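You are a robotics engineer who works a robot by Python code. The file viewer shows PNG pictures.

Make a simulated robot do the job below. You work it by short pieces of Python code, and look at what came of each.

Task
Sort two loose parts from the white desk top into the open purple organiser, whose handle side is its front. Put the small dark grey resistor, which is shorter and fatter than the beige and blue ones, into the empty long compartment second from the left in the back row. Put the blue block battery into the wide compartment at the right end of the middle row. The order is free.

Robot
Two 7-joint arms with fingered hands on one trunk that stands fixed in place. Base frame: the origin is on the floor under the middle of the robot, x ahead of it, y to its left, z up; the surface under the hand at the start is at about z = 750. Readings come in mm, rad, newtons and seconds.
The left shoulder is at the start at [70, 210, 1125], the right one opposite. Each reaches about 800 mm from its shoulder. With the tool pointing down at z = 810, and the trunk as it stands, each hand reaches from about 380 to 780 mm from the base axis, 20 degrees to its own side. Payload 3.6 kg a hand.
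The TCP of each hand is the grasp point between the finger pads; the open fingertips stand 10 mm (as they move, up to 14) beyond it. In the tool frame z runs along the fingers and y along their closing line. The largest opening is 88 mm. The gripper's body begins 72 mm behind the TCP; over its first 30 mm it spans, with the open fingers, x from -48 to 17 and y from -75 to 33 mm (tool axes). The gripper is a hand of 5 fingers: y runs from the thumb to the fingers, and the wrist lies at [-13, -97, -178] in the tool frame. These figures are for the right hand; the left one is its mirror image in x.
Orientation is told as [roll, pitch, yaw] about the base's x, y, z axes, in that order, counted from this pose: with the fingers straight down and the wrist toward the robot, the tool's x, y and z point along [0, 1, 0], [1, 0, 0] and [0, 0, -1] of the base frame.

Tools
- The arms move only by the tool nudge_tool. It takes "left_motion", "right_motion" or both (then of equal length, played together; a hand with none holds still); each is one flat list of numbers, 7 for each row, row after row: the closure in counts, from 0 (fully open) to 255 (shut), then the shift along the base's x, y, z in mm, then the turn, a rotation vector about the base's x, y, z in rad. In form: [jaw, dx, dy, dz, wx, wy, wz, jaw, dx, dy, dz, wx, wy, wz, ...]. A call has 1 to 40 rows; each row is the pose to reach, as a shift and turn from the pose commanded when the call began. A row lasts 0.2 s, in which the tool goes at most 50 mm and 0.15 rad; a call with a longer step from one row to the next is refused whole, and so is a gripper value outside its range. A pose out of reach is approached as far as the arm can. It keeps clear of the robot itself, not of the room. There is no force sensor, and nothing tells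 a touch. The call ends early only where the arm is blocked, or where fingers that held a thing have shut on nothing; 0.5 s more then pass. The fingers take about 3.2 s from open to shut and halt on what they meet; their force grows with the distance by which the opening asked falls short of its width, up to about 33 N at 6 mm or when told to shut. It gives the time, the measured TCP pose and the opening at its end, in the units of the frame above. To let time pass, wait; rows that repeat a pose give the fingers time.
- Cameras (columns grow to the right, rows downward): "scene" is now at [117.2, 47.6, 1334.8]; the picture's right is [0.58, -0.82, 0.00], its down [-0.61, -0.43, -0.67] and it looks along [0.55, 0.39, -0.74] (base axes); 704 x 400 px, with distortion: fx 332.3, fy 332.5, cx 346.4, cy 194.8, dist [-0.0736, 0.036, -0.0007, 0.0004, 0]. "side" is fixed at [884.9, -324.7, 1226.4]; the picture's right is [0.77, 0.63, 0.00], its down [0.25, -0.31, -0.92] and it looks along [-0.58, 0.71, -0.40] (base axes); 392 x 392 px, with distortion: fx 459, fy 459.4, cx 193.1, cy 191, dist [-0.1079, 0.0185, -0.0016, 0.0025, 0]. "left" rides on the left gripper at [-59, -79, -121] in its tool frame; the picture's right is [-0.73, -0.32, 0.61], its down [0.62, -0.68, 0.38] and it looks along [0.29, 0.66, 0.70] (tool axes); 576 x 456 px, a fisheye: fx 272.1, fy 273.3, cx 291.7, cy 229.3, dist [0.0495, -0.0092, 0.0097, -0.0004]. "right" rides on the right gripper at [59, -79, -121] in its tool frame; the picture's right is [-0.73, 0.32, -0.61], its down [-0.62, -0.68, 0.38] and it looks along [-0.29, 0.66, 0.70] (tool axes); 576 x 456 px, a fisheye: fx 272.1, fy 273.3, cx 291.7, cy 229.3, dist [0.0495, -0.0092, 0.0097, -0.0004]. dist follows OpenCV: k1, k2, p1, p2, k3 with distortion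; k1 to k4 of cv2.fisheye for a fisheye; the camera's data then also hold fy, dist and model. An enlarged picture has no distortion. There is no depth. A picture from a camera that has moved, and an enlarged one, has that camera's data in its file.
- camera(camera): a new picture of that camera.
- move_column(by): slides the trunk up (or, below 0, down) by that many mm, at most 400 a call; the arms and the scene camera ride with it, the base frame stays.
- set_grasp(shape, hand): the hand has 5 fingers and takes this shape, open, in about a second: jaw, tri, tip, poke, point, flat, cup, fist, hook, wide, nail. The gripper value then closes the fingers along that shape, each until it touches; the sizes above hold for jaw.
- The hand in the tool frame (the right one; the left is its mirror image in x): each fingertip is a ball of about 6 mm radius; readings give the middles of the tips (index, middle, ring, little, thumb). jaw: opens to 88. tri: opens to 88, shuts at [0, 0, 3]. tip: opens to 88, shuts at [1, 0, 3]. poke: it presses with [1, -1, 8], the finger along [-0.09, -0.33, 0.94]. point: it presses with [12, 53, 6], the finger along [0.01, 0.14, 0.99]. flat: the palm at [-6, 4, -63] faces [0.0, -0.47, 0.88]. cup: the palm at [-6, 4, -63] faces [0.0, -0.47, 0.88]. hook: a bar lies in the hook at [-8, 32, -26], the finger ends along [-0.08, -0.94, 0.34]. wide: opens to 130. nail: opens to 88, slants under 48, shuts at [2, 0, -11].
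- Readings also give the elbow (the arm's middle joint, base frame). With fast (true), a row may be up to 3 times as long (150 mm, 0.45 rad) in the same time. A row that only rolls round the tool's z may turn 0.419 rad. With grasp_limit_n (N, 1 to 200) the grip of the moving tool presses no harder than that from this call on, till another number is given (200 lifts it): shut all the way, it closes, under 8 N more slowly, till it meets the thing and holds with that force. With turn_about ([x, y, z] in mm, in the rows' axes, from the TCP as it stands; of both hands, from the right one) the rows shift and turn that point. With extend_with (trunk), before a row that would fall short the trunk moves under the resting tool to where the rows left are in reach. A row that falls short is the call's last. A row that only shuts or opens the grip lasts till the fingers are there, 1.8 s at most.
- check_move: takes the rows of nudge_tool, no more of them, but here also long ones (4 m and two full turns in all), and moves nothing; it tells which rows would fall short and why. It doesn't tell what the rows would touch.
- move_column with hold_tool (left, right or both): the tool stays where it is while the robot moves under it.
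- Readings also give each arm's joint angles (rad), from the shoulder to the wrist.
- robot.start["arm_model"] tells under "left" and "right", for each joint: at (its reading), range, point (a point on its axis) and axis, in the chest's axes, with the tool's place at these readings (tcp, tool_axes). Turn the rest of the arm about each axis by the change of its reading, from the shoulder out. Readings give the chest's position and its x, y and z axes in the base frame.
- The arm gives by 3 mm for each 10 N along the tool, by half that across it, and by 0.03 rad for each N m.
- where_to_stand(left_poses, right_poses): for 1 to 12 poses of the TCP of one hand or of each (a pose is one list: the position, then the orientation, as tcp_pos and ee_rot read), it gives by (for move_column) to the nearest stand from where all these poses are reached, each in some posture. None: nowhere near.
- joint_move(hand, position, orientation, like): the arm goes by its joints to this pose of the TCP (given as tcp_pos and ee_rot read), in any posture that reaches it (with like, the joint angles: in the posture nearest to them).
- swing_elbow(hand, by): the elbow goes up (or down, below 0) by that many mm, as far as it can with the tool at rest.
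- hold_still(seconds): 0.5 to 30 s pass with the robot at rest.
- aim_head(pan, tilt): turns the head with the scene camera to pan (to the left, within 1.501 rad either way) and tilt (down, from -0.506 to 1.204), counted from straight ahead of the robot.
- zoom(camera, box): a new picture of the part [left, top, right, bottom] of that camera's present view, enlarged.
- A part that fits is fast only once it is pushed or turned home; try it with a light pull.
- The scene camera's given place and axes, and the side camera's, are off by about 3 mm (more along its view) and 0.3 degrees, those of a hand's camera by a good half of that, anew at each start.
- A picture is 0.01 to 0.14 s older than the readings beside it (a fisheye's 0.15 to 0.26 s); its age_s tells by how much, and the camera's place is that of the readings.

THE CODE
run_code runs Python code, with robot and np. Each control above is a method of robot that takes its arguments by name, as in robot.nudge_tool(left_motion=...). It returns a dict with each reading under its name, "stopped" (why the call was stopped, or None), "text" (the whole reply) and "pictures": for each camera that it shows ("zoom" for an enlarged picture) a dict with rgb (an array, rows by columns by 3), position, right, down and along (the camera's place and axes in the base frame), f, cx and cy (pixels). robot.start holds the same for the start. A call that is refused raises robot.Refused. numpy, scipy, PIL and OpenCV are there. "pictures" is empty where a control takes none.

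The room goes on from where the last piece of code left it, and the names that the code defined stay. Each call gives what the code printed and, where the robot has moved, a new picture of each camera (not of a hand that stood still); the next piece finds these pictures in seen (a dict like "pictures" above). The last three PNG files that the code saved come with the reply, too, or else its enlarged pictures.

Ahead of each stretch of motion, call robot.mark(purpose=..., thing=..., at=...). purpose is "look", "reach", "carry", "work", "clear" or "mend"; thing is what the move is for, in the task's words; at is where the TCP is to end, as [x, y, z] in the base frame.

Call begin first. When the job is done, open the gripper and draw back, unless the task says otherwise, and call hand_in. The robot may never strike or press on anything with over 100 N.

Request:
begin()

```text
The code runs in /workdir/runs/start0.
t: 0.0
left_tcp_pos: [362.0, 437.8, 1052.7]
left_ee_rot: [0.001, 0.001, -0.002]
left_width: 87.4
left_shape: jaw
left_fingertips: [[-5.8, 49.4, 1.4], [9.4, 49.7, 3.0], [22.6, 50.0, -0.1], [35.6, 47.3, -15.4], [-0.6, -50.1, 1.1]]
left_joint angles: [1.185, 1.993, -0.92, 2.194, 1.688, -1.093, 0.302]
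left_elbow: [-23.0, 499.0, 1179.0]
right_tcp_pos: [521.6, 39.8, 992.8]
right_ee_rot: [-0.001, 0.002, -0.001]
right_width: 87.6
right_shape: jaw
right_fingertips: [[4.5, 49.3, 1.9], [-8.8, 49.8, 2.9], [-22.9, 50.2, -0.5], [-35.6, 47.8, -16.2], [0.0, -50.1, 1.0]]
right_joint angles: [1.833, 0.26, -1.717, 1.761, 1.154, -1.412, 1.562]
right_elbow: [366.6, -261.0, 1196.4]
trunk travel left (down, up): [-661.0, 279.0]
chest position: [1.9, 1.6, 1125.8]
chest axes: [[1.0, 0.0004, -0.002], [-0.0004, 1.0, -0.0016], [0.002, 0.0016, 1.0]]
head pan, tilt: [0.613, 0.836]
at 0 s; pictures: scene, right, left, side
```

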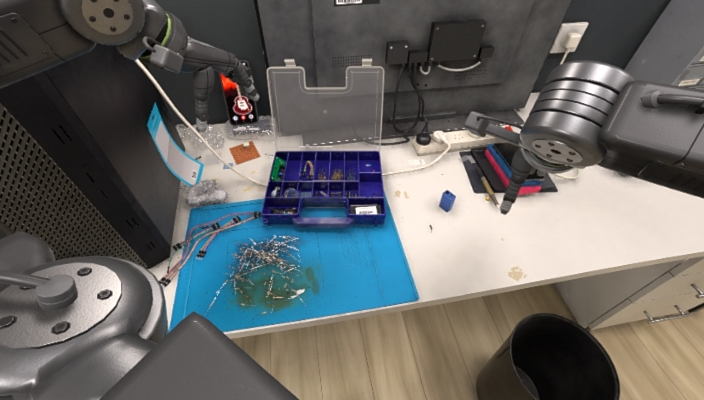

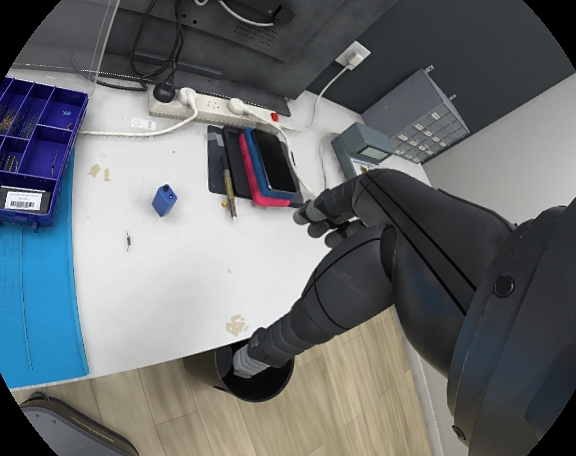

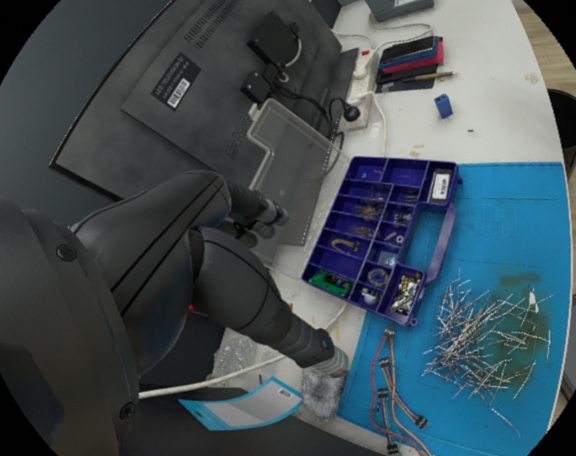

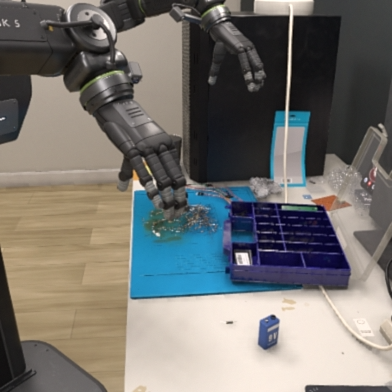

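```python
from PIL import Image
import cv2
print(robot.start.keys())
for k,p in robot.start['pictures'].items():
    print(k,{a:b for a,b in p.items() if a!='rgb'})
print(robot.start['arm_model'])
z1=robot.zoom(camera='scene',box=[255,135,395,240])
z2=robot.zoom(camera='scene',box=[410,175,480,245])
z3=robot.zoom(camera='side',box=[210,290,300,360])
for z in (z1,z2,z3):
    print(z['text']); print({a:(b if a!='rgb' else b.shape) for a,b in z['pictures']['zoom'].items()})
```

```text
dict_keys(['stopped', 'text', 't', 'left_tcp_pos', 'left_ee_rot', 'left_width', 'left_shape', 'left_fingertips', 'left_joint angles', 'left_elbow', 'right_tcp_pos', 'right_ee_rot', 'right_width', 'right_shape', 'right_fingertips', 'right_joint angles', 'right_elbow', 'trunk travel left (down, up)', 'chest position', 'chest axes', 'head pan, tilt', 'pictures', 'arm_model'])
scene {'position': array([ 117.2,   47.6, 1334.8]), 'right': array([ 5.757e-01, -8.177e-01,  2.000e-04]), 'down': array([-0.6078, -0.428 , -0.6689]), 'along': array([ 0.547 ,  0.385 , -0.7434]), 'f': 332.3, 'cx': 346.4, 'cy': 194.8, 'fy': 332.5, 'dist': array([-0.0736,  0.036 , -0.0007,  0.0004,  0.    ]), 'model': 'radial', 'age_s': 0.095}
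right {'position': array([ 442.1,   98.2, 1113.8]), 'right': array([ 0.3235, -0.7254,  0.6076]), 'down': array([-0.6821, -0.6239, -0.3816]), 'along': array([ 0.6558, -0.2909, -0.6966]), 'f': 272.1, 'cx': 291.7, 'cy': 229.3, 'fy': 273.3, 'dist': array([ 0.0495, -0.0092,  0.0097, -0.0004]), 'model': 'fisheye', 'age_s': 0.2}
left {'position': array([ 284.3,  380.5, 1172.3]), 'right': array([-0.324 , -0.7266, -0.6058]), 'down': array([-0.6799,  0.6242, -0.385 ]), 'along': array([ 0.6578,  0.2871, -0.6963]), 'f': 272.1, 'cx': 291.7, 'cy': 229.3, 'fy': 273.3, 'dist': array([ 0.0495, -0.0092,  0.0097, -0.0004]), 'model': 'fisheye', 'age_s': 0.175}
side {'position': array([ 884.9, -324.7, 1226.4]), 'right': array([0.7747, 0.6324, 0.    ]), 'down': array([ 0.2548, -0.3122, -0.9152]), 'along': array([-0.5787,  0.709 , -0.403 ]), 'f': 459.0, 'cx': 193.1, 'cy': 191.0, 'fy': 459.4, 'dist': array([-0.1079,  0.0185, -0.0016,  0.0025,  0.    ]), 'model': 'radial', 'age_s': 0.093}
{'left': {'at': [1.18508, 1.99386, -0.92049, 2.19318, 1.68843, -1.09327, 0.30247], 'range': [[-1.15192, 2.96706], [-0.40143, 2.56563], [-2.56563, 2.56563], [0.03491, 2.51327], [-2.86234, 2.86234], [-1.41372, 1.41372], [-3.00197, 3.00197]], 'point': [[67.8, 140.6, 0.5], [67.8, 208.5, 0.6], [32.7, 292.4, 14.9], [-22.8, 497.6, 56.7], [72.2, 499.9, 78.8], [260.9, 447.2, 107.6], [294.2, 447.3, 63.8]], 'axis': [[0.0, -1.0, -0.0016], [0.3744, -0.0015, 0.9273], [0.3807, -0.9116, -0.1552], [0.2139, 0.2501, -0.9443], [-0.9529, 0.2662, -0.1453], [-0.2386, -0.9538, -0.1824], [-0.6041, -0.0012, 0.7969]], 'slides': [False, False, False, False, False, False, False], 'tcp': [358.3, 434.9, -70.0], 'tool_axes': [[0.0013, 1.0, 0.0025], [1.0, -0.0013, 0.0029], [0.0029, 0.0025, -1.0]]}, 'right': {'at': [1.83242, 0.26058, -1.71705,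 1.76051, 1.15366, -1.41127, 1.56137], 'range': [[-1.15192, 2.96706], [-0.40143, 2.56563], [-2.56563, 2.56563], [0.03491, 2.51327], [-2.86234, 2.86234], [-1.41372, 1.41372], [-3.00197, 3.00197]], 'point': [[67.8, -144.2, 0.1], [67.8, -212.1, -0.1], [153.6, -235.8, 23.1], [362.2, -263.4, 74.9], [400.1, -173.5, 70.6], [420.4, 22.1, 47.1], [453.7, 22.2, 3.3]], 'axis': [[0.0, -1.0, -0.0016], [0.2605, 0.0015, -0.9655], [0.9329, -0.258, 0.2513], [-0.2215, 0.1392, 0.9652], [0.1029, 0.9876, -0.1188], [0.7968, -0.0104, 0.6041], [0.6042, 0.0019, -0.7969]], 'slides': [False, False, False, False, False, False, False], 'tcp': [517.8, 35.1, -130.4], 'tool_axes': [[-0.0004, 1.0, 0.0021], [1.0, 0.0004, 0.0029], [0.0029, 0.0021, -1.0]]}}
3.75 times; it has an f, cx and cy of its own
{'position': array([ 117.2,   47.6, 1334.8]), 'right': array([ 5.757e-01, -8.177e-01,  2.000e-04]), 'down': array([-0.6078, -0.428 , -0.6689]), 'along': array([ 0.547 ,  0.385 , -0.7434]), 'f': 1246.8, 'cx': 433.3, 'cy': 225.8, 'age_s': 0.095, 'rgb': (397, 704, 3)}
5.61 times; it has an f, cx and cy of its own
{'position': array([ 117.2,   47.6, 1334.8]), 'right': array([ 5.757e-01, -8.177e-01,  2.000e-04]), 'down': array([-0.6078, -0.428 , -0.6689]), 'along': array([ 0.547 ,  0.385 , -0.7434]), 'f': 1862.6, 'cx': -205.9, 'cy': 111.7, 'age_s': 0.095, 'rgb': (397, 704, 3)}
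4.26 times; it has an f, cx and cy of its own
{'position': array([ 884.9, -324.7, 1226.4]), 'right': array([0.7747, 0.6324, 0.    ]), 'down': array([ 0.2548, -0.3122, -0.9152]), 'along': array([-0.5787,  0.709 , -0.403 ]), 'f': 1955.8, 'cx': -72.2, 'cy': -383.7, 'age_s': 0.093, 'rgb': (392, 392, 3)}
at 0 s; pictures: 002_zoom.png, 003_zoom.png, 004_zoom.png
```

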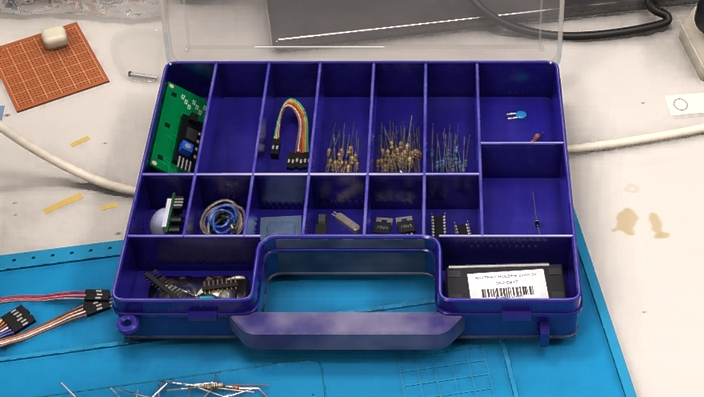

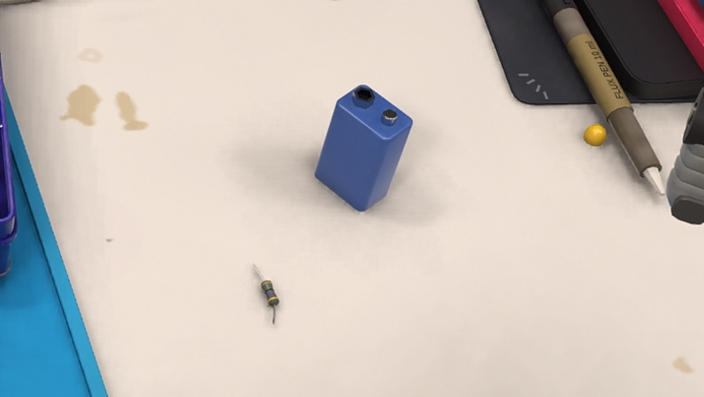

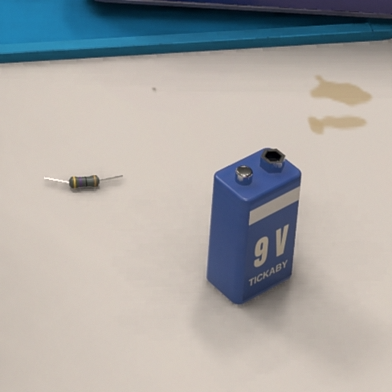

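```python
def ray(p,u,v):
    if p.get('model') in ('radial','fisheye'):
        K=np.array([[p['f'],0,p['cx']],[0,p.get('fy',p['f']),p['cy']],[0,0,1.]])
        pt=np.array([[[u,v]]],float)
        if p['model']=='fisheye': x,y=cv2.fisheye.undistortPoints(pt,K,np.array(p['dist'],float))[0,0]
        else: x,y=cv2.undistortPoints(pt,K,np.array(p['dist'],float))[0,0]
    else:
        x=(u-p['cx'])/p['f']; y=(v-p['cy'])/p.get('fy',p['f'])
    d=np.array(p['right'])*x+np.array(p['down'])*y+np.array(p['along'])
    return np.array(p['position'],float),d/np.linalg.norm(d)
def onz(p,u,v,z):
    o,d=ray(p,u,v); return o+d*(z-o[2])/d[2]
def tri(*obs):
    A=np.zeros((3,3));b=np.zeros(3);R=[]
    for p,u,v in obs:
        o,d=ray(p,u,v);M=np.eye(3)-np.outer(d,d);A+=M;b+=M@o;R.append((o,M))
    X=np.linalg.solve(A,b)
    return X,[round(float(np.linalg.norm(M@(X-o))),2) for o,M in R]
def proj(p,X):
    X=np.atleast_2d(np.array(X,float))-np.array(p['position'])
    c=np.stack([X@p['right'],X@p['down'],X@p['along']],1)
    K=np.array([[p['f'],0,p['cx']],[0,p.get('fy',p['f']),p['cy']],[0,0,1.]])
    if p.get('model')=='fisheye':
        return cv2.fisheye.projectPoints(c[:,None,:],np.zeros(3),np.zeros(3),K,np.array(p['dist'],float))[0][:,0]
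    d=np.array(p['dist'],float) if p.get('model')=='radial' else np.zeros(5)
    return cv2.projectPoints(c,np.zeros(3),np.zeros(3),K,d)[0][:,0]
np.set_printoptions(precision=2,suppress=True,linewidth=150)
Z=lambda cam,box: robot.zoom(camera=cam,box=box)['pictures']['zoom']
s_org=z1['pictures']['zoom'];s_bat=z2['pictures']['zoom'];d_bat=z3['pictures']['zoom']
r_bat=Z('right',[105,175,205,260])
d_org=Z('side',[215,175,360,310])
l_org=Z('left',[285,145,475,335])
```

```text
at 0 s; pictures: 005_zoom.png, 006_zoom.png, 007_zoom.png
```

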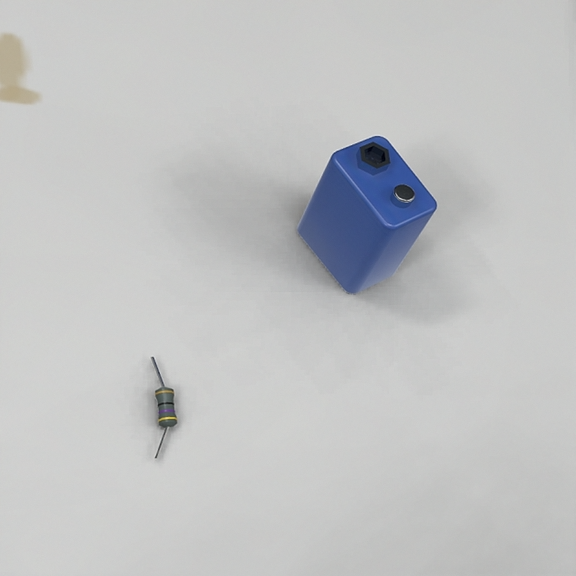

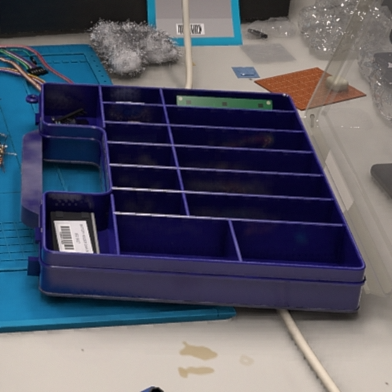

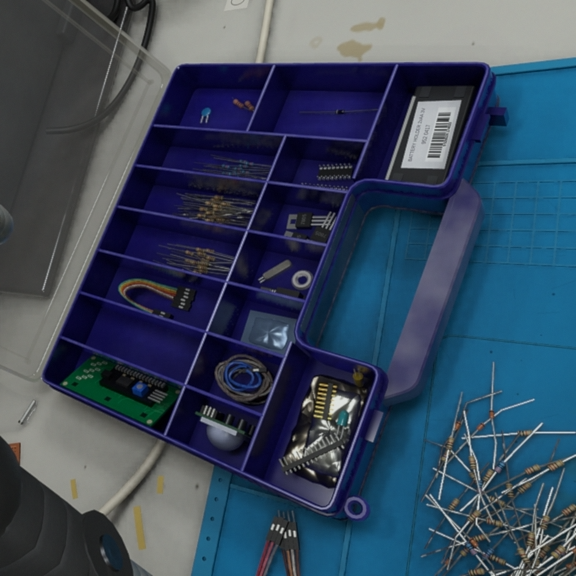

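```python
def T(n,*o):
    X,e=tri(*o);print(n,X,e);return X
T('res',(s_bat,270,293),(d_bat,85,183),(r_bat,165,408))
T('res sr',(s_bat,270,293),(r_bat,165,408))
T('res dr',(d_bat,85,183),(r_bat,165,408))
T('lead far',(s_bat,254,264),(d_bat,122,176),(r_bat,153,357))
T('lead near',(s_bat,274,323),(d_bat,44,179),(r_bat,156,458))
T('body far',(s_bat,265.5,281),(d_bat,100,181),(r_bat,163.5,388))
T('body near',(s_bat,274,305),(d_bat,70,183.5),(r_bat,167,427))
T('hex',(s_bat,364,95),(d_bat,273,156),(r_bat,374,154))
T('round',(s_bat,390,115),(d_bat,244,172),(r_bat,404,192))
T('speck',(s_bat,109,240),(d_bat,154,89))
# organiser
T('BR',(s_org,557,62),(d_org,364,267),(l_org,179,66))
T('BL',(s_org,166,62),(d_org,288,94),(l_org,43,378))
T('FR',(s_org,581,303),(d_org,42,262),(l_org,492,65))
T('FL',(s_org,112,303),(d_org,41,85),(l_org,336,515))
T('div right col / mid',(s_org,481,143),(d_org,229,221),(l_org,248,131))
T('div right wall / mid',(s_org,564,143),(d_org,241,262),(l_org,274,65))
T('1-2 / back row',(s_org,195,174),(d_org,166,105),(l_org,185,386))
T('2-3 / back row',(s_org,252,174),(d_org,169,124),(l_org,207,332))
T('1-2 back',(s_org,216,64),(d_org,296,111),(l_org,59,337))
T('2-3 back',(s_org,268,64),(d_org,304,130),(l_org,79,293))
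r_org=Z('right',[0,65,110,235])
s_orgR=Z('scene',[345,145,395,225])
s_orgL=Z('scene',[262,145,320,205])
```

```text
res [572.48 147.43 754.99] [3.41, 0.19, 3.32]
res sr [571.58 147.15 756.48] [3.36, 3.36]
res dr [571.97 150.21 753.39] [1.0, 1.0]
lead far [581.29 158.46 755.78] [3.36, 0.09, 3.43]
lead near [560.15 139.87 755.32] [3.3, 0.21, 3.46]
body far [576.4  151.25 755.5 ] [3.38, 0.18, 3.3]
body near [568.48 143.74 754.9 ] [3.42, 0.22, 3.26]
hex [644.1  151.3  801.72] [3.42, 0.13, 3.52]
round [640.57 138.93 801.18] [3.41, 0.21, 3.56]
speck [561.34 208.45 754.11] [1.17, 1.17]
BR [681.71 348.69 792.86] [3.47, 1.39, 2.98]
BL [533.77 558.88 793.08] [1.33, 0.45, 1.35]
FR [517.63 230.53 789.71] [1.41, 2.18, 2.67]
FL [366.45 442.23 793.49] [1.67, 0.79, 1.38]
div right col / mid [589.34 346.3  792.84] [2.32, 1.22, 2.39]
div right wall / mid [618.96 304.55 793.25] [2.9, 1.41, 2.83]
1-2 / back row [467.33 473.49 793.76] [2.56, 1.1, 1.79]
2-3 / back row [486.82 444.26 794.53] [2.27, 0.95, 1.79]
1-2 back [552.59 533.26 792.48] [3.08, 0.95, 2.72]
2-3 back [571.93 504.58 792.89] [3.04, 1.01, 2.51]
at 0 s; pictures: 008_zoom.png, 009_zoom.png, 010_zoom.png
```

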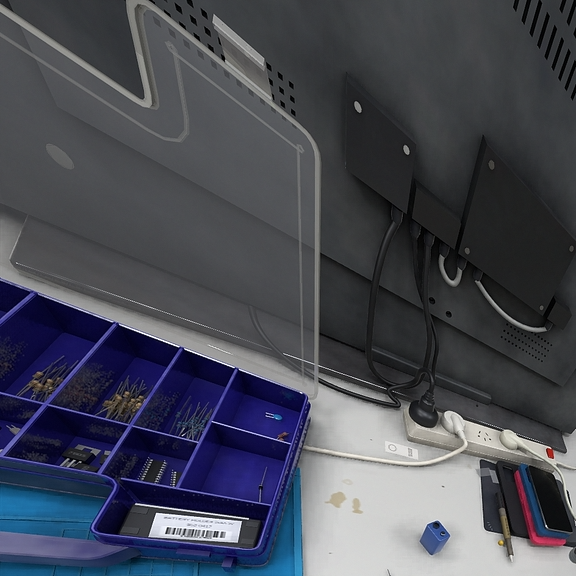

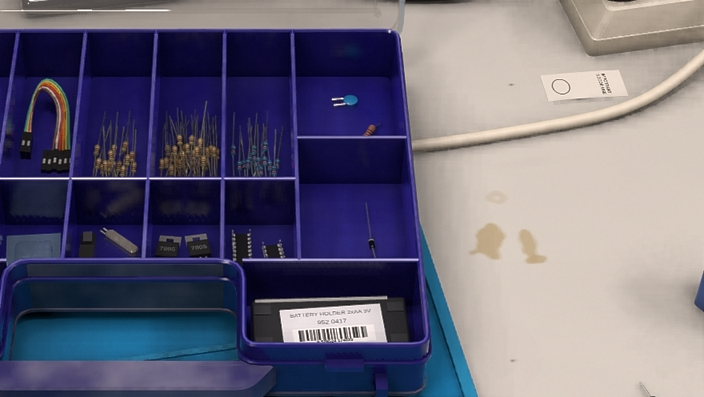

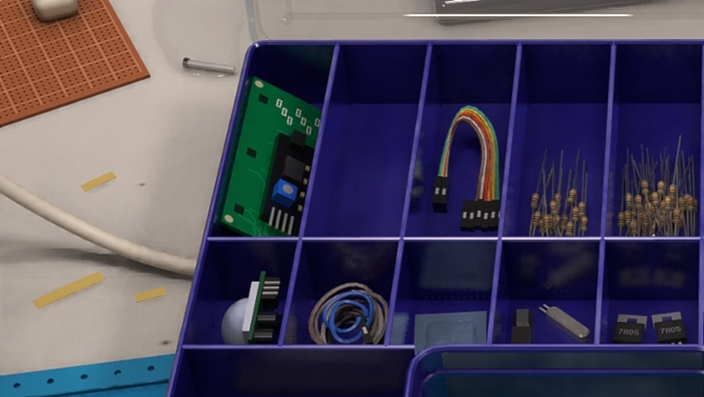

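```python
l_R=Z('left',[375,150,445,205])
l_L=Z('left',[295,235,380,305])
r_R=Z('right',[10,110,90,195])
```

```text
at 0 s; pictures: 011_zoom.png, 012_zoom.png, 013_zoom.png
```

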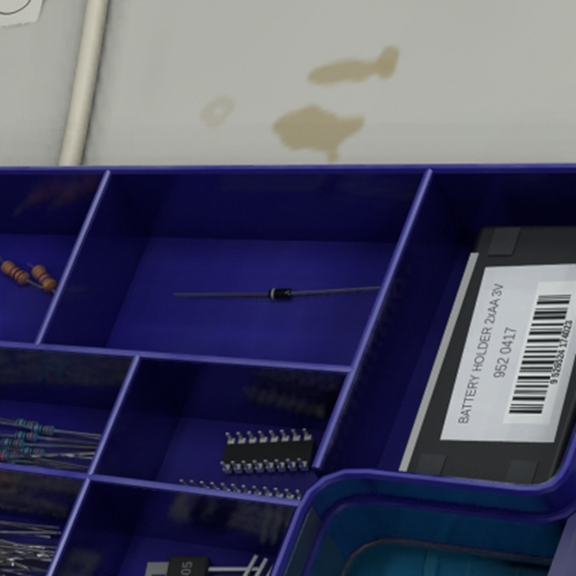

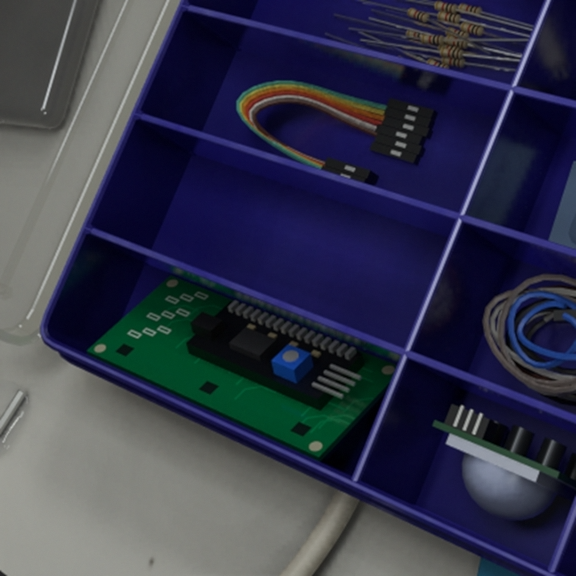

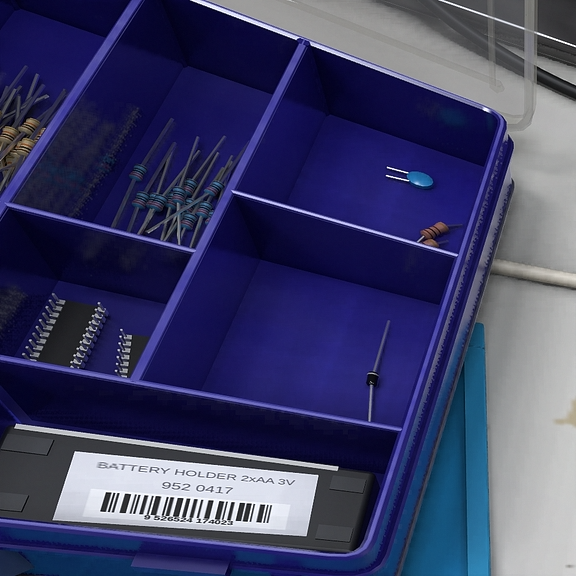

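```python
l_bat=Z('left',[425,88,485,142])
r_st=Z('right',[70,150,150,260])
r_hand=Z('right',[200,150,420,400])
```

```text
at 0 s; pictures: 014_zoom.png, 015_zoom.png, 016_zoom.png
```

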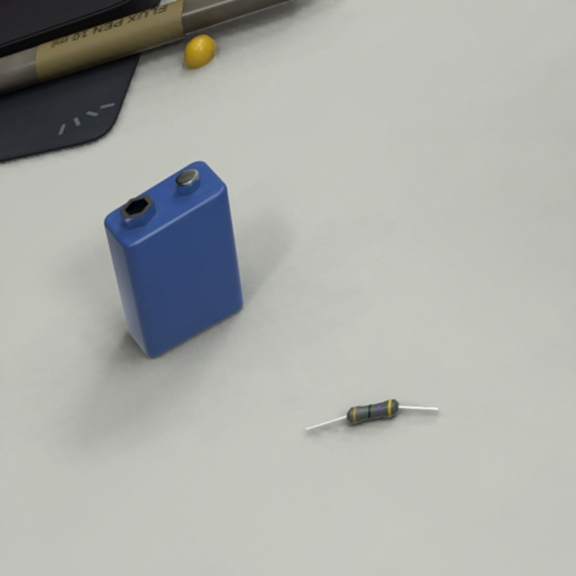

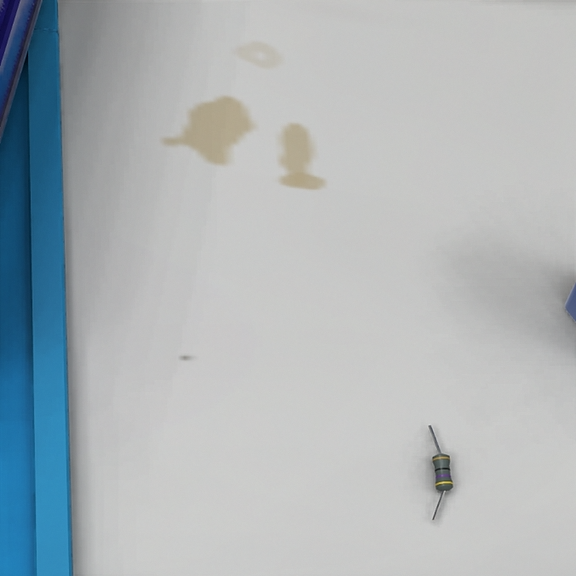

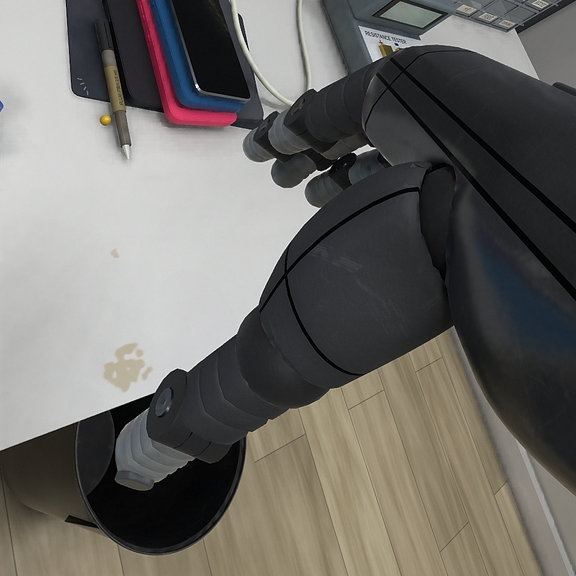

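```python
from scipy.optimize import least_squares
from scipy.spatial.transform import Rotation as Rot
for p in (s_org,s_bat,s_orgR,s_orgL): p['cam']='s'
for p in (d_bat,d_org): p['cam']='d'
for p in (l_org,l_R,l_L,l_bat): p['cam']='l'
for p in (r_bat,r_org,r_R,r_st,r_hand): p['cam']='r'
OBS={
'A':[(s_orgR,296,137),(l_R,39,344),(r_R,231,192),(d_org,229,221)],
'B':[(s_orgR,408,137),(l_R,108,172),(r_R,458,255),(d_org,241,260)],
'C':[(s_orgR,297,260),(l_R,351,369),(r_R,135,381),(d_org,115,213)],
'D':[(s_orgR,419,260),(l_R,430,171),(r_R,403,428),(d_org,117,254)],
'diode':[(s_orgR,371.5,244),(l_R,280,294),(r_R,373,378)],
'diodetip':[(s_orgR,366,203),(l_R,174,295),(r_R,388,321)],
'E':[(s_orgR,296,179),(l_R,137,356),(r_R,197,251)],
'cap':[(s_orgR,351,100),(r_R,421,179),(l_org,206,112)],
'ring':[(s_orgR,497,197),(l_R,217,110),(r_st,259,55)],
'speck':[(s_bat,109,240),(d_bat,154,89),(r_st,186,357.5)],
'12b':[(s_orgL,337,44),(l_L,88,231),(d_org,296,111)],
'23b':[(s_orgL,430,44),(l_L,137,116),(d_org,304,130)],
'12f':[(s_orgL,301,239),(l_L,406,353),(d_org,166,105)],
'23f':[(s_orgL,402,238),(l_L,461,216),(d_org,169,124)],
'res':[(s_bat,270,293),(d_bat,85,183),(r_bat,165,408),(l_bat,373,411)],
'leadfar':[(s_bat,254,264),(d_bat,122,176),(r_bat,153,357),(l_bat,306,430)],
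'leadnear':[(s_bat,274,323),(d_bat,44,179),(r_bat,156,458),(l_bat,438,409)],
'bodyfar':[(s_bat,265.5,281),(d_bat,100,181),(r_bat,163.5,388),(l_bat,347,416)],
'bodynear':[(s_bat,274,305),(d_bat,70,183.5),(r_bat,167,427),(l_bat,399,406.5)],
'hex':[(s_bat,364,94),(d_bat,273,155),(r_bat,374,154),(l_bat,137,207)],
'round':[(s_bat,390,114),(d_bat,244,171),(r_bat,404,192),(l_bat,187,177)],
'ball':[(s_bat,595,134),(l_bat,200,51),(r_hand,105,120)],
}
def corr(p,c):
    # c: 6 vector shift, rotvec (in base axes at start / tool axes rotated by p['Rt'])
    Rt=p.get('Rt',np.eye(3))
    q=dict(p);R=Rot.from_rotvec(Rt@c[3:]).as_matrix()
    q['position']=np.array(p['position'])+Rt@c[:3]
    for k in('right','down','along'): q[k]=R@np.array(p[k])
    return q
def pin(p,X):
    X=X-p['position'];z=X@p['along'];return np.array([p['f']*(X@p['right'])/z+p['cx'],p['f']*(X@p['down'])/z+p['cy']])
def BA(OBS,cams=('s','d','l','r'),show=True):
    names=list(OBS)
    x0=np.concatenate([np.zeros(6*len(cams))]+[tri(*OBS[n])[0] for n in names])
    def res(x):
        r=[]
        for i,c in enumerate(cams):
            s=(3.0,0.0052) if c in 'sd' else (1.7,0.003)
            r+=list(x[6*i:6*i+3]/s[0])+list(x[6*i+3:6*i+6]/s[1])
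        for j,n in enumerate(names):
            X=x[6*len(cams)+3*j:][:3]
            for p,u,v in OBS[n]:
                i=cams.index(p['cam'])
                r+=list((pin(corr(p,x[6*i:6*i+6]),X)-[u,v])/1.2)
        return np.array(r)
    s=least_squares(res,x0,x_scale='jac')
    C={c:s.x[6*i:6*i+6] for i,c in enumerate(cams)}
    P={n:s.x[6*len(cams)+3*j:][:3] for j,n in enumerate(names)}
    if show:
        cov=np.linalg.inv(s.jac.T@s.jac);sd=np.sqrt(np.diag(cov))
        for c in cams: print(c,C[c][:3],np.degrees(C[c][3:]))
        for j,n in enumerate(names): print(n,P[n],sd[6*len(cams)+3*j:][:3],[round(float(np.linalg.norm(pin(corr(p,C[p['cam']]),P[n])-[u,v])),1) for p,u,v in OBS[n]])
    return C,P
C,P=BA(OBS)
ang=lambda a,b: np.degrees(np.arctan2(*(P[a]-P[b])[[1,0]]))
print(ang('A','C'),ang('B','D'),ang('12b','12f'),ang('23b','23f'),ang('bodyfar','bodynear'),ang('leadfar','leadnear'),ang('hex','round'))
```

```text
s [ 2.46  1.42 -1.34] [0.32 0.12 0.11]
d [0.71 0.58 0.58] [-0.02 -0.06 -0.04]
l [-1.    0.33  1.22] [-0.08  0.04 -0.01]
r [-0.02 -0.97 -0.98] [-0.05 -0.08 -0.06]
A [588.8  348.71 793.64] [1.6  1.52 2.03] [1.2, 0.7, 0.6, 2.2]
B [618.93 306.84 793.54] [1.65 1.46 2.01] [1.6, 1.0, 0.4, 1.4]
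C [525.43 304.95 794.48] [1.44 1.41 1.95] [2.4, 1.1, 0.5, 0.2]
D [555.05 261.99 794.57] [1.48 1.36 1.93] [0.7, 1.0, 1.9, 2.1]
diode [574.86 296.58 765.2 ] [1.58 1.44 2.1 ] [0.4, 0.2, 0.6]
diodetip [596.47 313.36 764.01] [1.64 1.48 2.14] [0.2, 0.5, 0.7]
E [566.45 334.24 793.67] [1.54 1.48 2.  ] [0.7, 0.1, 0.3]
cap [653.04 357.96 764.08] [1.96 1.73 2.42] [0.2, 0.1, 0.2]
ring [645.93 268.37 752.75] [1.77 1.45 2.2 ] [0.3, 0.9, 0.9]
speck [561.74 212.92 752.19] [1.53 1.38 2.12] [0.4, 0.3, 0.2]
12b [552.78 535.65 792.09] [1.79 2.16 2.45] [0.5, 0.4, 0.2]
23b [572.71 506.65 792.67] [1.79 2.03 2.36] [0.5, 0.3, 0.4]
12f [467.51 475.29 793.6 ] [1.53 1.87 2.37] [0.2, 0.3, 1.0]
23f [487.25 446.19 794.57] [1.54 1.76 2.28] [0.3, 0.2, 0.3]
res [573.02 149.38 753.81] [1.53 1.34 2.05] [0.3, 0.9, 0.9, 0.6]
leadfar [582.09 160.77 753.93] [1.54 1.35 2.05] [0.6, 1.0, 0.7, 1.0]
leadnear [560.8  141.99 753.88] [1.5  1.34 2.04] [0.6, 0.8, 0.1, 0.3]
bodyfar [577.   153.3  754.05] [1.53 1.34 2.05] [0.4, 0.5, 0.6, 0.1]
bodynear [569.02 145.61 753.82] [1.52 1.34 2.04] [0.5, 0.9, 0.3, 0.6]
hex [644.66 153.3  800.77] [1.63 1.34 1.9 ] [0.1, 0.3, 0.6, 0.8]
round [641.11 140.91 800.31] [1.62 1.34 1.89] [0.1, 0.3, 0.7, 0.5]
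ball [723.03  75.08 755.14] [2.13 1.51 2.35] [0.2, 0.1, 0.3]
34.625842632553216 35.073722450620444 35.288555797678804 35.28001794254237 43.94823391284237 41.41766310391204 74.00032860782188
at 0 s; pictures: none, as the robot has not moved
```

```python
r0=np.array(robot.start['right_tcp_pos']);l0=np.array(robot.start['left_tcp_pos'])
def row(j,p,p0,yaw): return [j,*(np.array(p)-p0),0,0,np.radians(yaw)]
m=row(100,[643,147,850],r0,74)+row(100,[643,147,789],r0,74)+row(100,[643,147,860],r0,74)+row(100,[567,313,860],r0,35)+row(100,[567,313,800],r0,35)
print(robot.check_move(right_motion=[float(x) for x in m])['text'])
robot.mark(purpose='reach',thing='blue block battery',at=[643,147,789])
o=robot.set_grasp(shape='tip',hand='right');print(o['text'])
```

```text
right hand would fall short: row 1, 2, 3, 4, 5 (row 1: the arm is stretched; short by 17.0 mm and 0.087 rad; no clear posture reaches the last pose from here; with extend_with the robot looks for a place from which the rows are in reach)
right fingertips at the last pose, as now bent (base frame): [[603.0, 343.0, 798.0], [612.0, 332.0, 797.0], [620.0, 320.0, 800.0], [626.0, 308.0, 816.0], [525.0, 282.0, 799.0]]
t: 0.9
left_tcp_pos: [362.3, 438.0, 1052.6]
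left_ee_rot: [-0.001, 0.001, -0.002]
left_width: 87.4
left_shape: jaw
left_fingertips: [[-5.8, 49.4, 1.4], [9.4, 49.7, 3.0], [22.6, 50.0, -0.1], [35.6, 47.3, -15.4], [-0.6, -50.1, 1.1]]
left_joint angles: [1.185, 1.993, -0.92, 2.19, 1.689, -1.094, 0.302]
left_elbow: [-20.5, 502.3, 1183.3]
right_tcp_pos: [523.3, 36.8, 992.6]
right_ee_rot: [-0.001, 0.002, -0.001]
right_width: 87.9
right_shape: tip
right_fingertips: [[0.4, 49.6, 2.3], [-8.2, -2.5, -35.8], [-20.6, -6.7, -41.0], [-31.4, -7.3, -48.2], [0.0, -50.1, 1.0]]
right_joint angles: [1.833, 0.26, -1.717, 1.759, 1.154, -1.412, 1.559]
right_elbow: [364.5, -260.0, 1199.9]
trunk travel left (down, up): [-661.0, 279.0]
chest position: [1.9, 1.6, 1125.8]
chest axes: [[1.0, -0.0001, -0.0019], [0.0001, 1.0, -0.0016], [0.0019, 0.0016, 1.0]]
head pan, tilt: [0.613, 0.836]
at 1 s; pictures: scene, side
```

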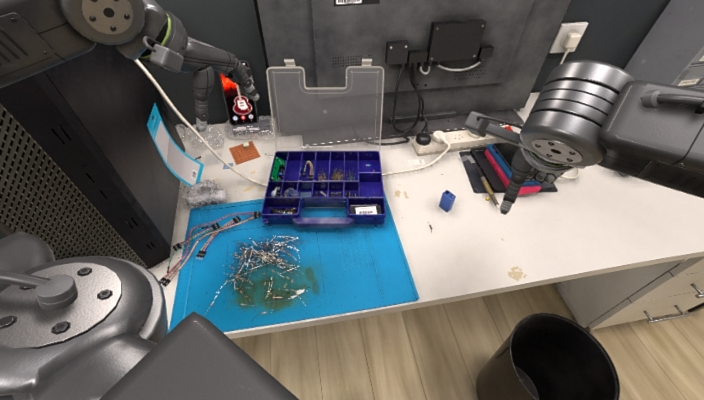

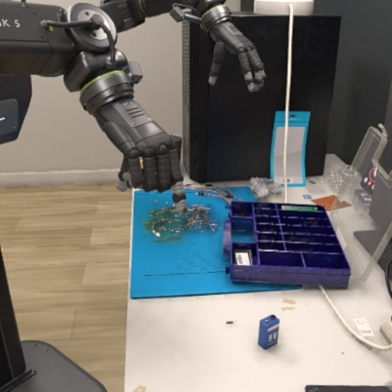

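```python
def chk(m): print(robot.check_move(left_motion=[float(x) for x in m])['text'],'\n')
for yp,yq in ((-16,35),(-16,-55),(74,35)):
    print(yp,yq)
    chk(row(100,[550,280,900],l0,yp/2)+row(100,[643,147,850],l0,yp)+row(100,[643,147,789],l0,yp)+row(100,[643,147,860],l0,yp)+row(100,[567,313,860],l0,yq)+row(100,[567,313,800],l0,yq))
for yq in (-55,0,35):
    print('res',yq)
    chk(row(100,[500,280,900],l0,-25)+row(100,[573,149,800],l0,-46)+row(100,[573,149,750],l0,-46)+row(100,[573,149,850],l0,-46)+row(100,[515,487,850],l0,yq)+row(100,[515,487,770],l0,yq))
rp=lambda p,y:[*p,0,0,float(np.radians(y))]
print(robot.where_to_stand(right_poses=[rp([643,147,789],74),rp([567,313,800],35)])['text'])
print(robot.where_to_stand(left_poses=[rp([643,147,789],74),rp([567,313,800],35)])['text'])
print(robot.where_to_stand(left_poses=[rp([643,147,789],-16),rp([567,313,800],35),rp([573,149,750],-46),rp([515,487,770],35)])['text'])
h=Z('side',[105,110,215,220]);h2=Z('right',[200,150,420,400])
```

```text
-16 35
every row is in reach
left fingertips at the last pose, as now bent (base frame): [[609.0, 336.0, 799.0], [602.0, 348.0, 798.0], [594.0, 360.0, 801.0], [585.0, 369.0, 817.0], [525.0, 284.0, 800.0]] 

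-16 -55
every row is in reach
left fingertips at the last pose, as now bent (base frame): [[590.0, 269.0, 799.0], [602.0, 277.0, 798.0], [614.0, 285.0, 801.0], [623.0, 294.0, 817.0], [538.0, 353.0, 800.0]] 

74 35
left hand would fall short: row 2, 3, 4 (row 2: the arm would meet the other arm; short by 29.0 mm and 0.105 rad; another posture of the arm reaches the last pose; with extend_with the robot looks for a place from which the rows are in reach)
left fingertips at the last pose, as now bent (base frame): [[609.0, 336.0, 799.0], [602.0, 348.0, 798.0], [594.0, 360.0, 801.0], [585.0, 369.0, 817.0], [525.0, 284.0, 800.0]] 

res -55
every row is in reach
left fingertips at the last pose, as now bent (base frame): [[538.0, 443.0, 769.0], [550.0, 451.0, 768.0], [562.0, 459.0, 771.0], [571.0, 468.0, 787.0], [486.0, 527.0, 770.0]] 

res 0
every row is in reach
left fingertips at the last pose, as now bent (base frame): [[563.0, 481.0, 769.0], [564.0, 495.0, 768.0], [564.0, 509.0, 771.0], [562.0, 522.0, 787.0], [464.0, 486.0, 770.0]] 

res 35
every row is in reach
left fingertips at the last pose, as now bent (base frame): [[557.0, 510.0, 769.0], [550.0, 522.0, 768.0], [542.0, 534.0, 771.0], [533.0, 543.0, 787.0], [473.0, 458.0, 770.0]] 

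by: None
by: -100.0
by: -100.0
at 1 s; pictures: scene, side, 029_zoom.png, 030_zoom.png
```

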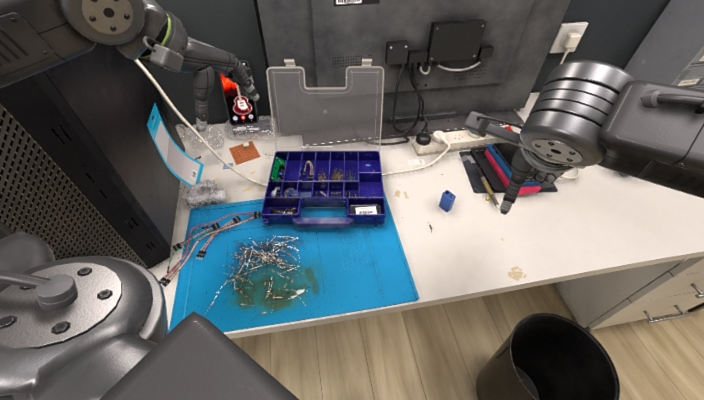

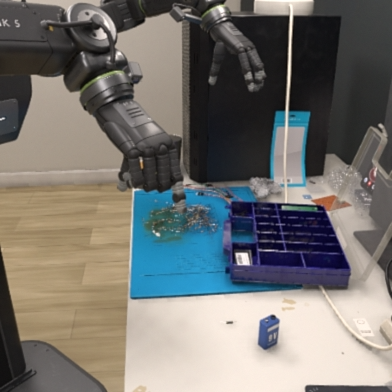

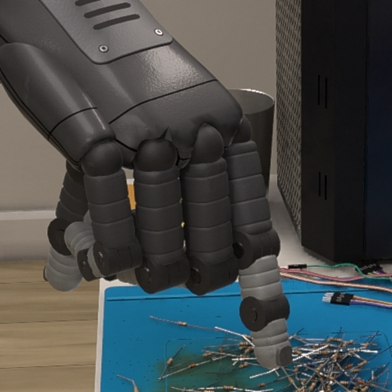

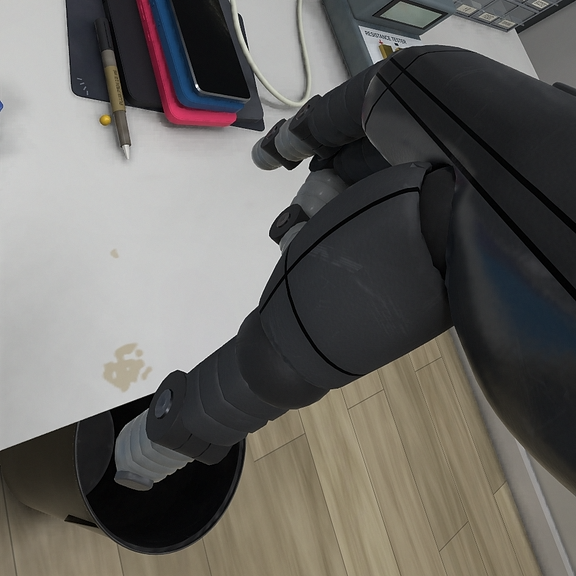

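```python
for p in (r_hand,h2): print({a:b for a,b in p.items() if a!='rgb'})
c=robot.camera(camera='left');print(c['text'],{a:b for a,b in c['pictures']['left'].items() if a!='rgb'})
S=corr(robot.start['pictures']['scene'],C['s']);L=corr(robot.start['pictures']['left'],C['l']);D=corr(robot.start['pictures']['side'],C['d']);Rr=corr(robot.start['pictures']['right'],C['r'])
T('lid TR',(S,383,68),(L,269,98),(corr(r_org,C['r']),316,142))
T('lid latchR',(S,367,62),(L,253,110),(corr(r_org,C['r']),240,45))
a=Z('scene',[120,0,420,230]);b=Z('side',[170,0,392,222]);c=Z('left',[130,250,380,456])
```

```text
{'position': array([ 442.1,   98.2, 1113.8]), 'right': array([ 0.32, -0.73,  0.61]), 'down': array([-0.68, -0.62, -0.38]), 'along': array([ 0.66, -0.29, -0.7 ]), 'f': 533.6, 'cx': 239.9, 'cy': 169.7, 'age_s': 0.2, 'cam': 'r'}
{'position': array([ 442.4,   97.8, 1113.6]), 'right': array([ 0.32, -0.72,  0.61]), 'down': array([-0.68, -0.62, -0.38]), 'along': array([ 0.66, -0.29, -0.7 ]), 'f': 533.6, 'cx': 239.9, 'cy': 169.7, 'age_s': 0.197}
taken {'position': array([ 284.7,  380.8, 1172.4]), 'right': array([-0.32, -0.73, -0.6 ]), 'down': array([-0.68,  0.62, -0.38]), 'along': array([ 0.66,  0.29, -0.7 ]), 'f': 272.1, 'cx': 291.7, 'cy': 229.3, 'fy': 273.3, 'dist': array([ 0.05, -0.01,  0.01, -0.  ]), 'model': 'fisheye', 'age_s': 0.172}
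lid TR [748.64 393.99 973.05] [1.17, 1.07, 0.37]
lid latchR [729.78 426.6  986.81] [2.02, 0.77, 1.43]
at 1 s; pictures: 033_zoom.png, 034_zoom.png, 035_zoom.png
```

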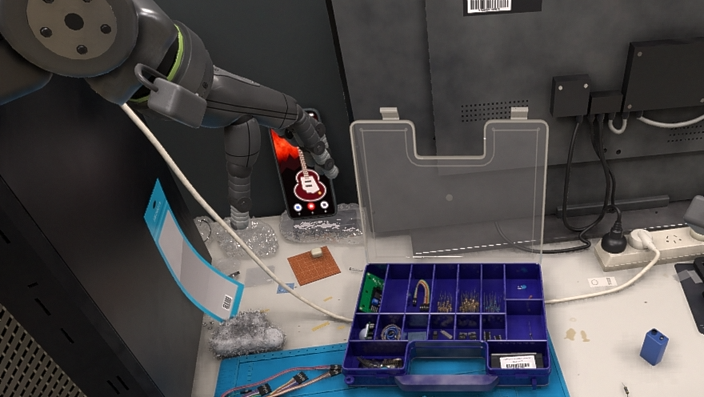

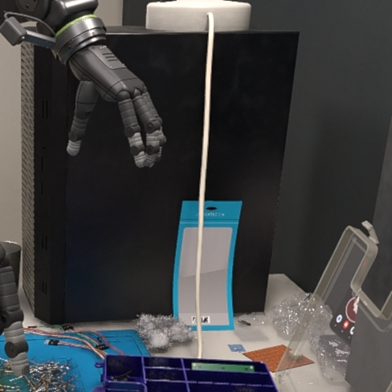

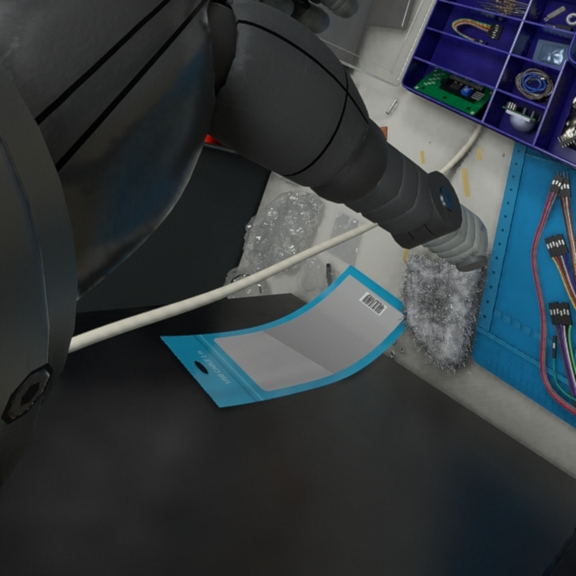

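```python
a_=corr(a,C['s']);b_=corr(b,C['d']);c_=corr(c,C['l'])
side_curve=np.array([(211,20),(208,80),(204,150),(201,220),(198,290),(199,355)],float)
def best(p,u,v):
    bb=None
    for vv in np.arange(20,375,1.):
        uu=np.interp(vv,side_curve[:,1],side_curve[:,0])
        X,e=tri((p,u,v),(b_,uu,vv))
        if bb is None or e[0]<bb[1]: bb=(X,e[0],vv)
    return bb
for u,v in [(126,108),(160,160),(200,210),(250,260),(300,300),(345,320)]: print('cable s',best(a_,u,v))
for u,v in [(75,343),(200,300),(300,257),(375,224),(470,145)]: print('cable l',best(c_,u,v))
print('tower base',onz(b_,64,322,752),onz(b_,266,315,752),onz(b_,25,315,752),onz(a_,205,325,752),onz(a_,192,392,752))
T('lid TL',(a_,354,123),(b_,349,228))
T('bag top',(a_,158,180),(b_,240,202),(c_,161,336))
```

```text
cable s (array([ 362.01,  678.2 , 1067.68]), 0.16, np.float64(118.0))
cable s (array([ 367.52,  671.59, 1007.77]), 0.26, np.float64(163.0))
cable s (array([378.64, 656.76, 940.26]), 0.03, np.float64(214.0))
cable s (array([398.24, 626.14, 863.43]), 0.25, np.float64(274.0))
cable s (array([425.87, 588.63, 788.92]), 0.01, np.float64(336.0))
cable s (array([454.84, 538.67, 756.47]), 2.35, np.float64(374.0))
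cable l (array([ 367.13,  670.  , 1042.38]), 0.07, np.float64(138.0))
cable l (array([377.01, 656.31, 979.74]), 0.05, np.float64(186.0))
cable l (array([391.67, 634.36, 912.79]), 0.12, np.float64(238.0))
cable l (array([407.08, 611.29, 844.44]), 0.18, np.float64(291.0))
cable l (array([454.39, 537.94, 757.25]), 2.55, np.float64(374.0))
tower base [196.59 580.42 752.  ] [429.79 808.66 752.  ] [130.4 563.9 752. ] [332.18 698.86 752.  ] [248.04 610.42 752.  ]
lid TL [599.39 606.44 971.68] [1.01, 1.01]
bag top [388.88 758.55 940.35] [0.57, 1.24, 1.73]
at 1 s; pictures: none, as the robot has not moved
```

```python
t1=Z('scene',[0,50,230,340]);t2=Z('side',[150,130,240,200]);t3=Z('side',[120,0,260,90])
```

```text
at 1 s; pictures: 036_zoom.png, 037_zoom.png, 038_zoom.png
```

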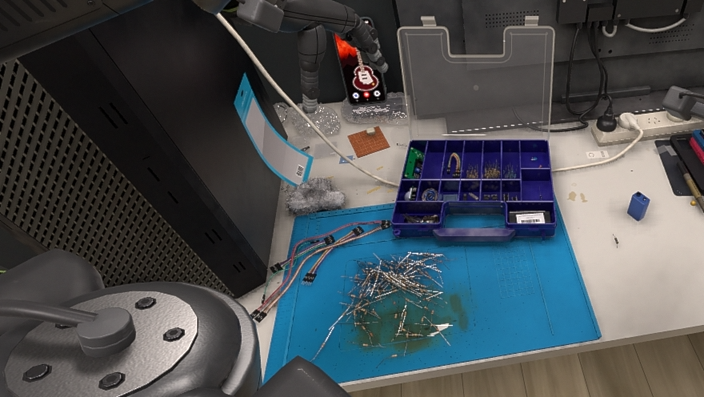

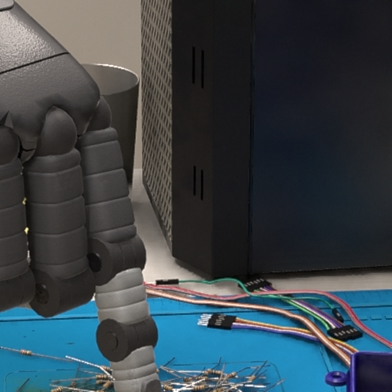

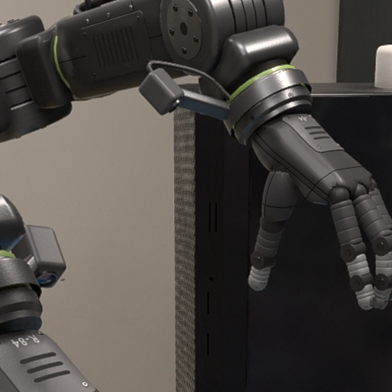

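```python
t1_=corr(t1,C['s']);t2_=corr(t2,C['d']);t3_=corr(t3,C['d'])
T('corner1',(t1_,266,282),(t2_,212,279))
T('corner0',(t1_,236,297),(t2_,173,260))
T('slot',(t1_,238,267),(t2_,198,182))
T('slot2',(t1_,213,232),(t2_,198,67))
print(onz(t1_,281,180,752),onz(t1_,268,268,752))
o_,d_=ray(t3_,221,112);print([o_+d_*s for s in (1100,1150,1200)])
AM=robot.start['arm_model'];CH=np.array(robot.start['chest position']);CA=np.array(robot.start['chest axes'])
def fk(side,q,ch=None):
    m=AM[side];R=np.eye(3);t=np.zeros(3);pts=[]
    for i in range(7):
        p=np.array(m['point'][i]);ax=np.array(m['axis'][i]);ax=ax/np.linalg.norm(ax)
        pts.append(R@p+t)
        Ri=Rot.from_rotvec(ax*(q[i]-m['at'][i])).as_matrix()
        t=R@(p-Ri@p)+t;R=R@Ri
    ch=CH if ch is None else ch
    W=lambda x: CA.T@x+ch
    return W(R@np.array(m['tcp'])+t),CA.T@R@np.array(m['tool_axes']).T,np.array([W(x) for x in pts])
R0=np.array([[0,1,0],[1,0,0],[0,0,-1.]]).T
def Rtool(rpy): return Rot.from_euler('xyz',rpy).as_matrix()@R0
def ik(side,p,rpy,q0,ch=None):
    rg=np.array(AM[side]['range']);Rt=Rtool(rpy)
    def f(q):
        t,R,_=fk(side,q,ch);return np.r_[t-p,300*Rot.from_matrix(R@Rt.T).as_rotvec(),2*(q-q0)]
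    s=least_squares(f,np.clip(q0,rg[:,0]+1e-3,rg[:,1]-1e-3),bounds=(rg[:,0],rg[:,1]));return s.x,np.linalg.norm(s.fun[:6])
q=np.array(robot.start['left_joint angles'])
for s in np.linspace(0,1,11):
    p=l0+(np.array([643,147,830])-l0)*s;q,e=ik('left',p,[0,0,np.radians(-16)*s],q);print(p,q,round(e,1),fk('left',q)[2][3],fk('left',q)[2][5])
print(fk('right',robot.start['right_joint angles'])[2])
```

```text
corner1 [195.5  547.31 756.8 ] [0.96, 0.96]
corner0 [154.19 561.69 754.77] [2.21, 2.21]
slot [180.27 551.76 814.01] [0.38, 0.38]
slot2 [182.75 550.95 888.18] [2.86, 2.86]
[344.85 720.35 752.  ] [213.67 572.07 752.  ]
[array([ 201.76,  535.13, 1163.42]), array([ 170.67,  574.18, 1160.53]), array([ 139.59,  613.24, 1157.64])]
[ 362.   437.8 1052.7] [ 1.18  1.99 -0.92  2.19  1.68 -1.09  0.3 ] 0.0 [ -19.04  499.97 1181.3 ] [ 265.1   450.42 1230.55]
[ 390.1   408.72 1030.43] [ 1.14  1.86 -0.92  2.21  1.56 -1.08  0.42] 0.0 [  16.7   510.48 1169.77] [ 293.58  424.06 1208.28]
[ 418.2   379.64 1008.16] [ 1.11  1.72 -0.93  2.21  1.42 -1.1   0.53] 0.0 [  57.16  516.92 1151.64] [ 322.15  397.67 1186.01]
[446.3  350.56 985.89] [ 1.09  1.57 -0.95  2.19  1.3  -1.13  0.6 ] 0.0 [  99.27  516.79 1129.4 ] [ 350.79  371.27 1163.74]
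[474.4  321.48 963.62] [ 1.08  1.41 -0.98  2.14  1.19 -1.16  0.65] 0.0 [ 140.15  509.41 1106.18] [ 379.5   344.85 1141.47]
[502.5  292.4  941.35] [ 1.07  1.27 -1.02  2.07  1.09 -1.18  0.67] 0.0 [ 178.02  495.5  1084.13] [ 408.29  318.42 1119.2 ]
[530.6  263.32 919.08] [ 1.07  1.13 -1.06  1.98  1.01 -1.18  0.67] 0.0 [ 212.21  476.21 1064.29] [ 437.16  291.95 1096.93]
[558.7  234.24 896.81] [ 1.07  0.99 -1.1   1.86  0.95 -1.16  0.66] 0.0 [ 242.75  452.48 1047.05] [ 466.09  265.47 1074.66]
[586.8  205.16 874.54] [ 1.08  0.86 -1.13  1.73  0.9  -1.13  0.63] 0.0 [ 269.96  424.79 1032.56] [ 495.1   238.96 1052.39]
[614.9  176.08 852.27] [ 1.09  0.72 -1.16  1.57  0.88 -1.08  0.58] 0.0 [ 294.19  393.08 1020.89] [ 524.18  212.42 1030.12]
[643. 147. 830.] [ 1.1   0.58 -1.19  1.38  0.86 -1.02  0.52] 0.0 [ 315.72  356.57 1012.25] [ 553.32  185.86 1007.85]
[[  69.76 -142.57 1126.  ]
 [  69.78 -210.47 1125.9 ]
 [ 155.64 -234.05 1149.02]
 [ 364.34 -261.36 1200.58]
 [ 402.1  -171.41 1196.06]
 [ 422.09   24.17 1172.17]
 [ 455.31   24.2  1128.31]]
at 1 s; pictures: none, as the robot has not moved
```

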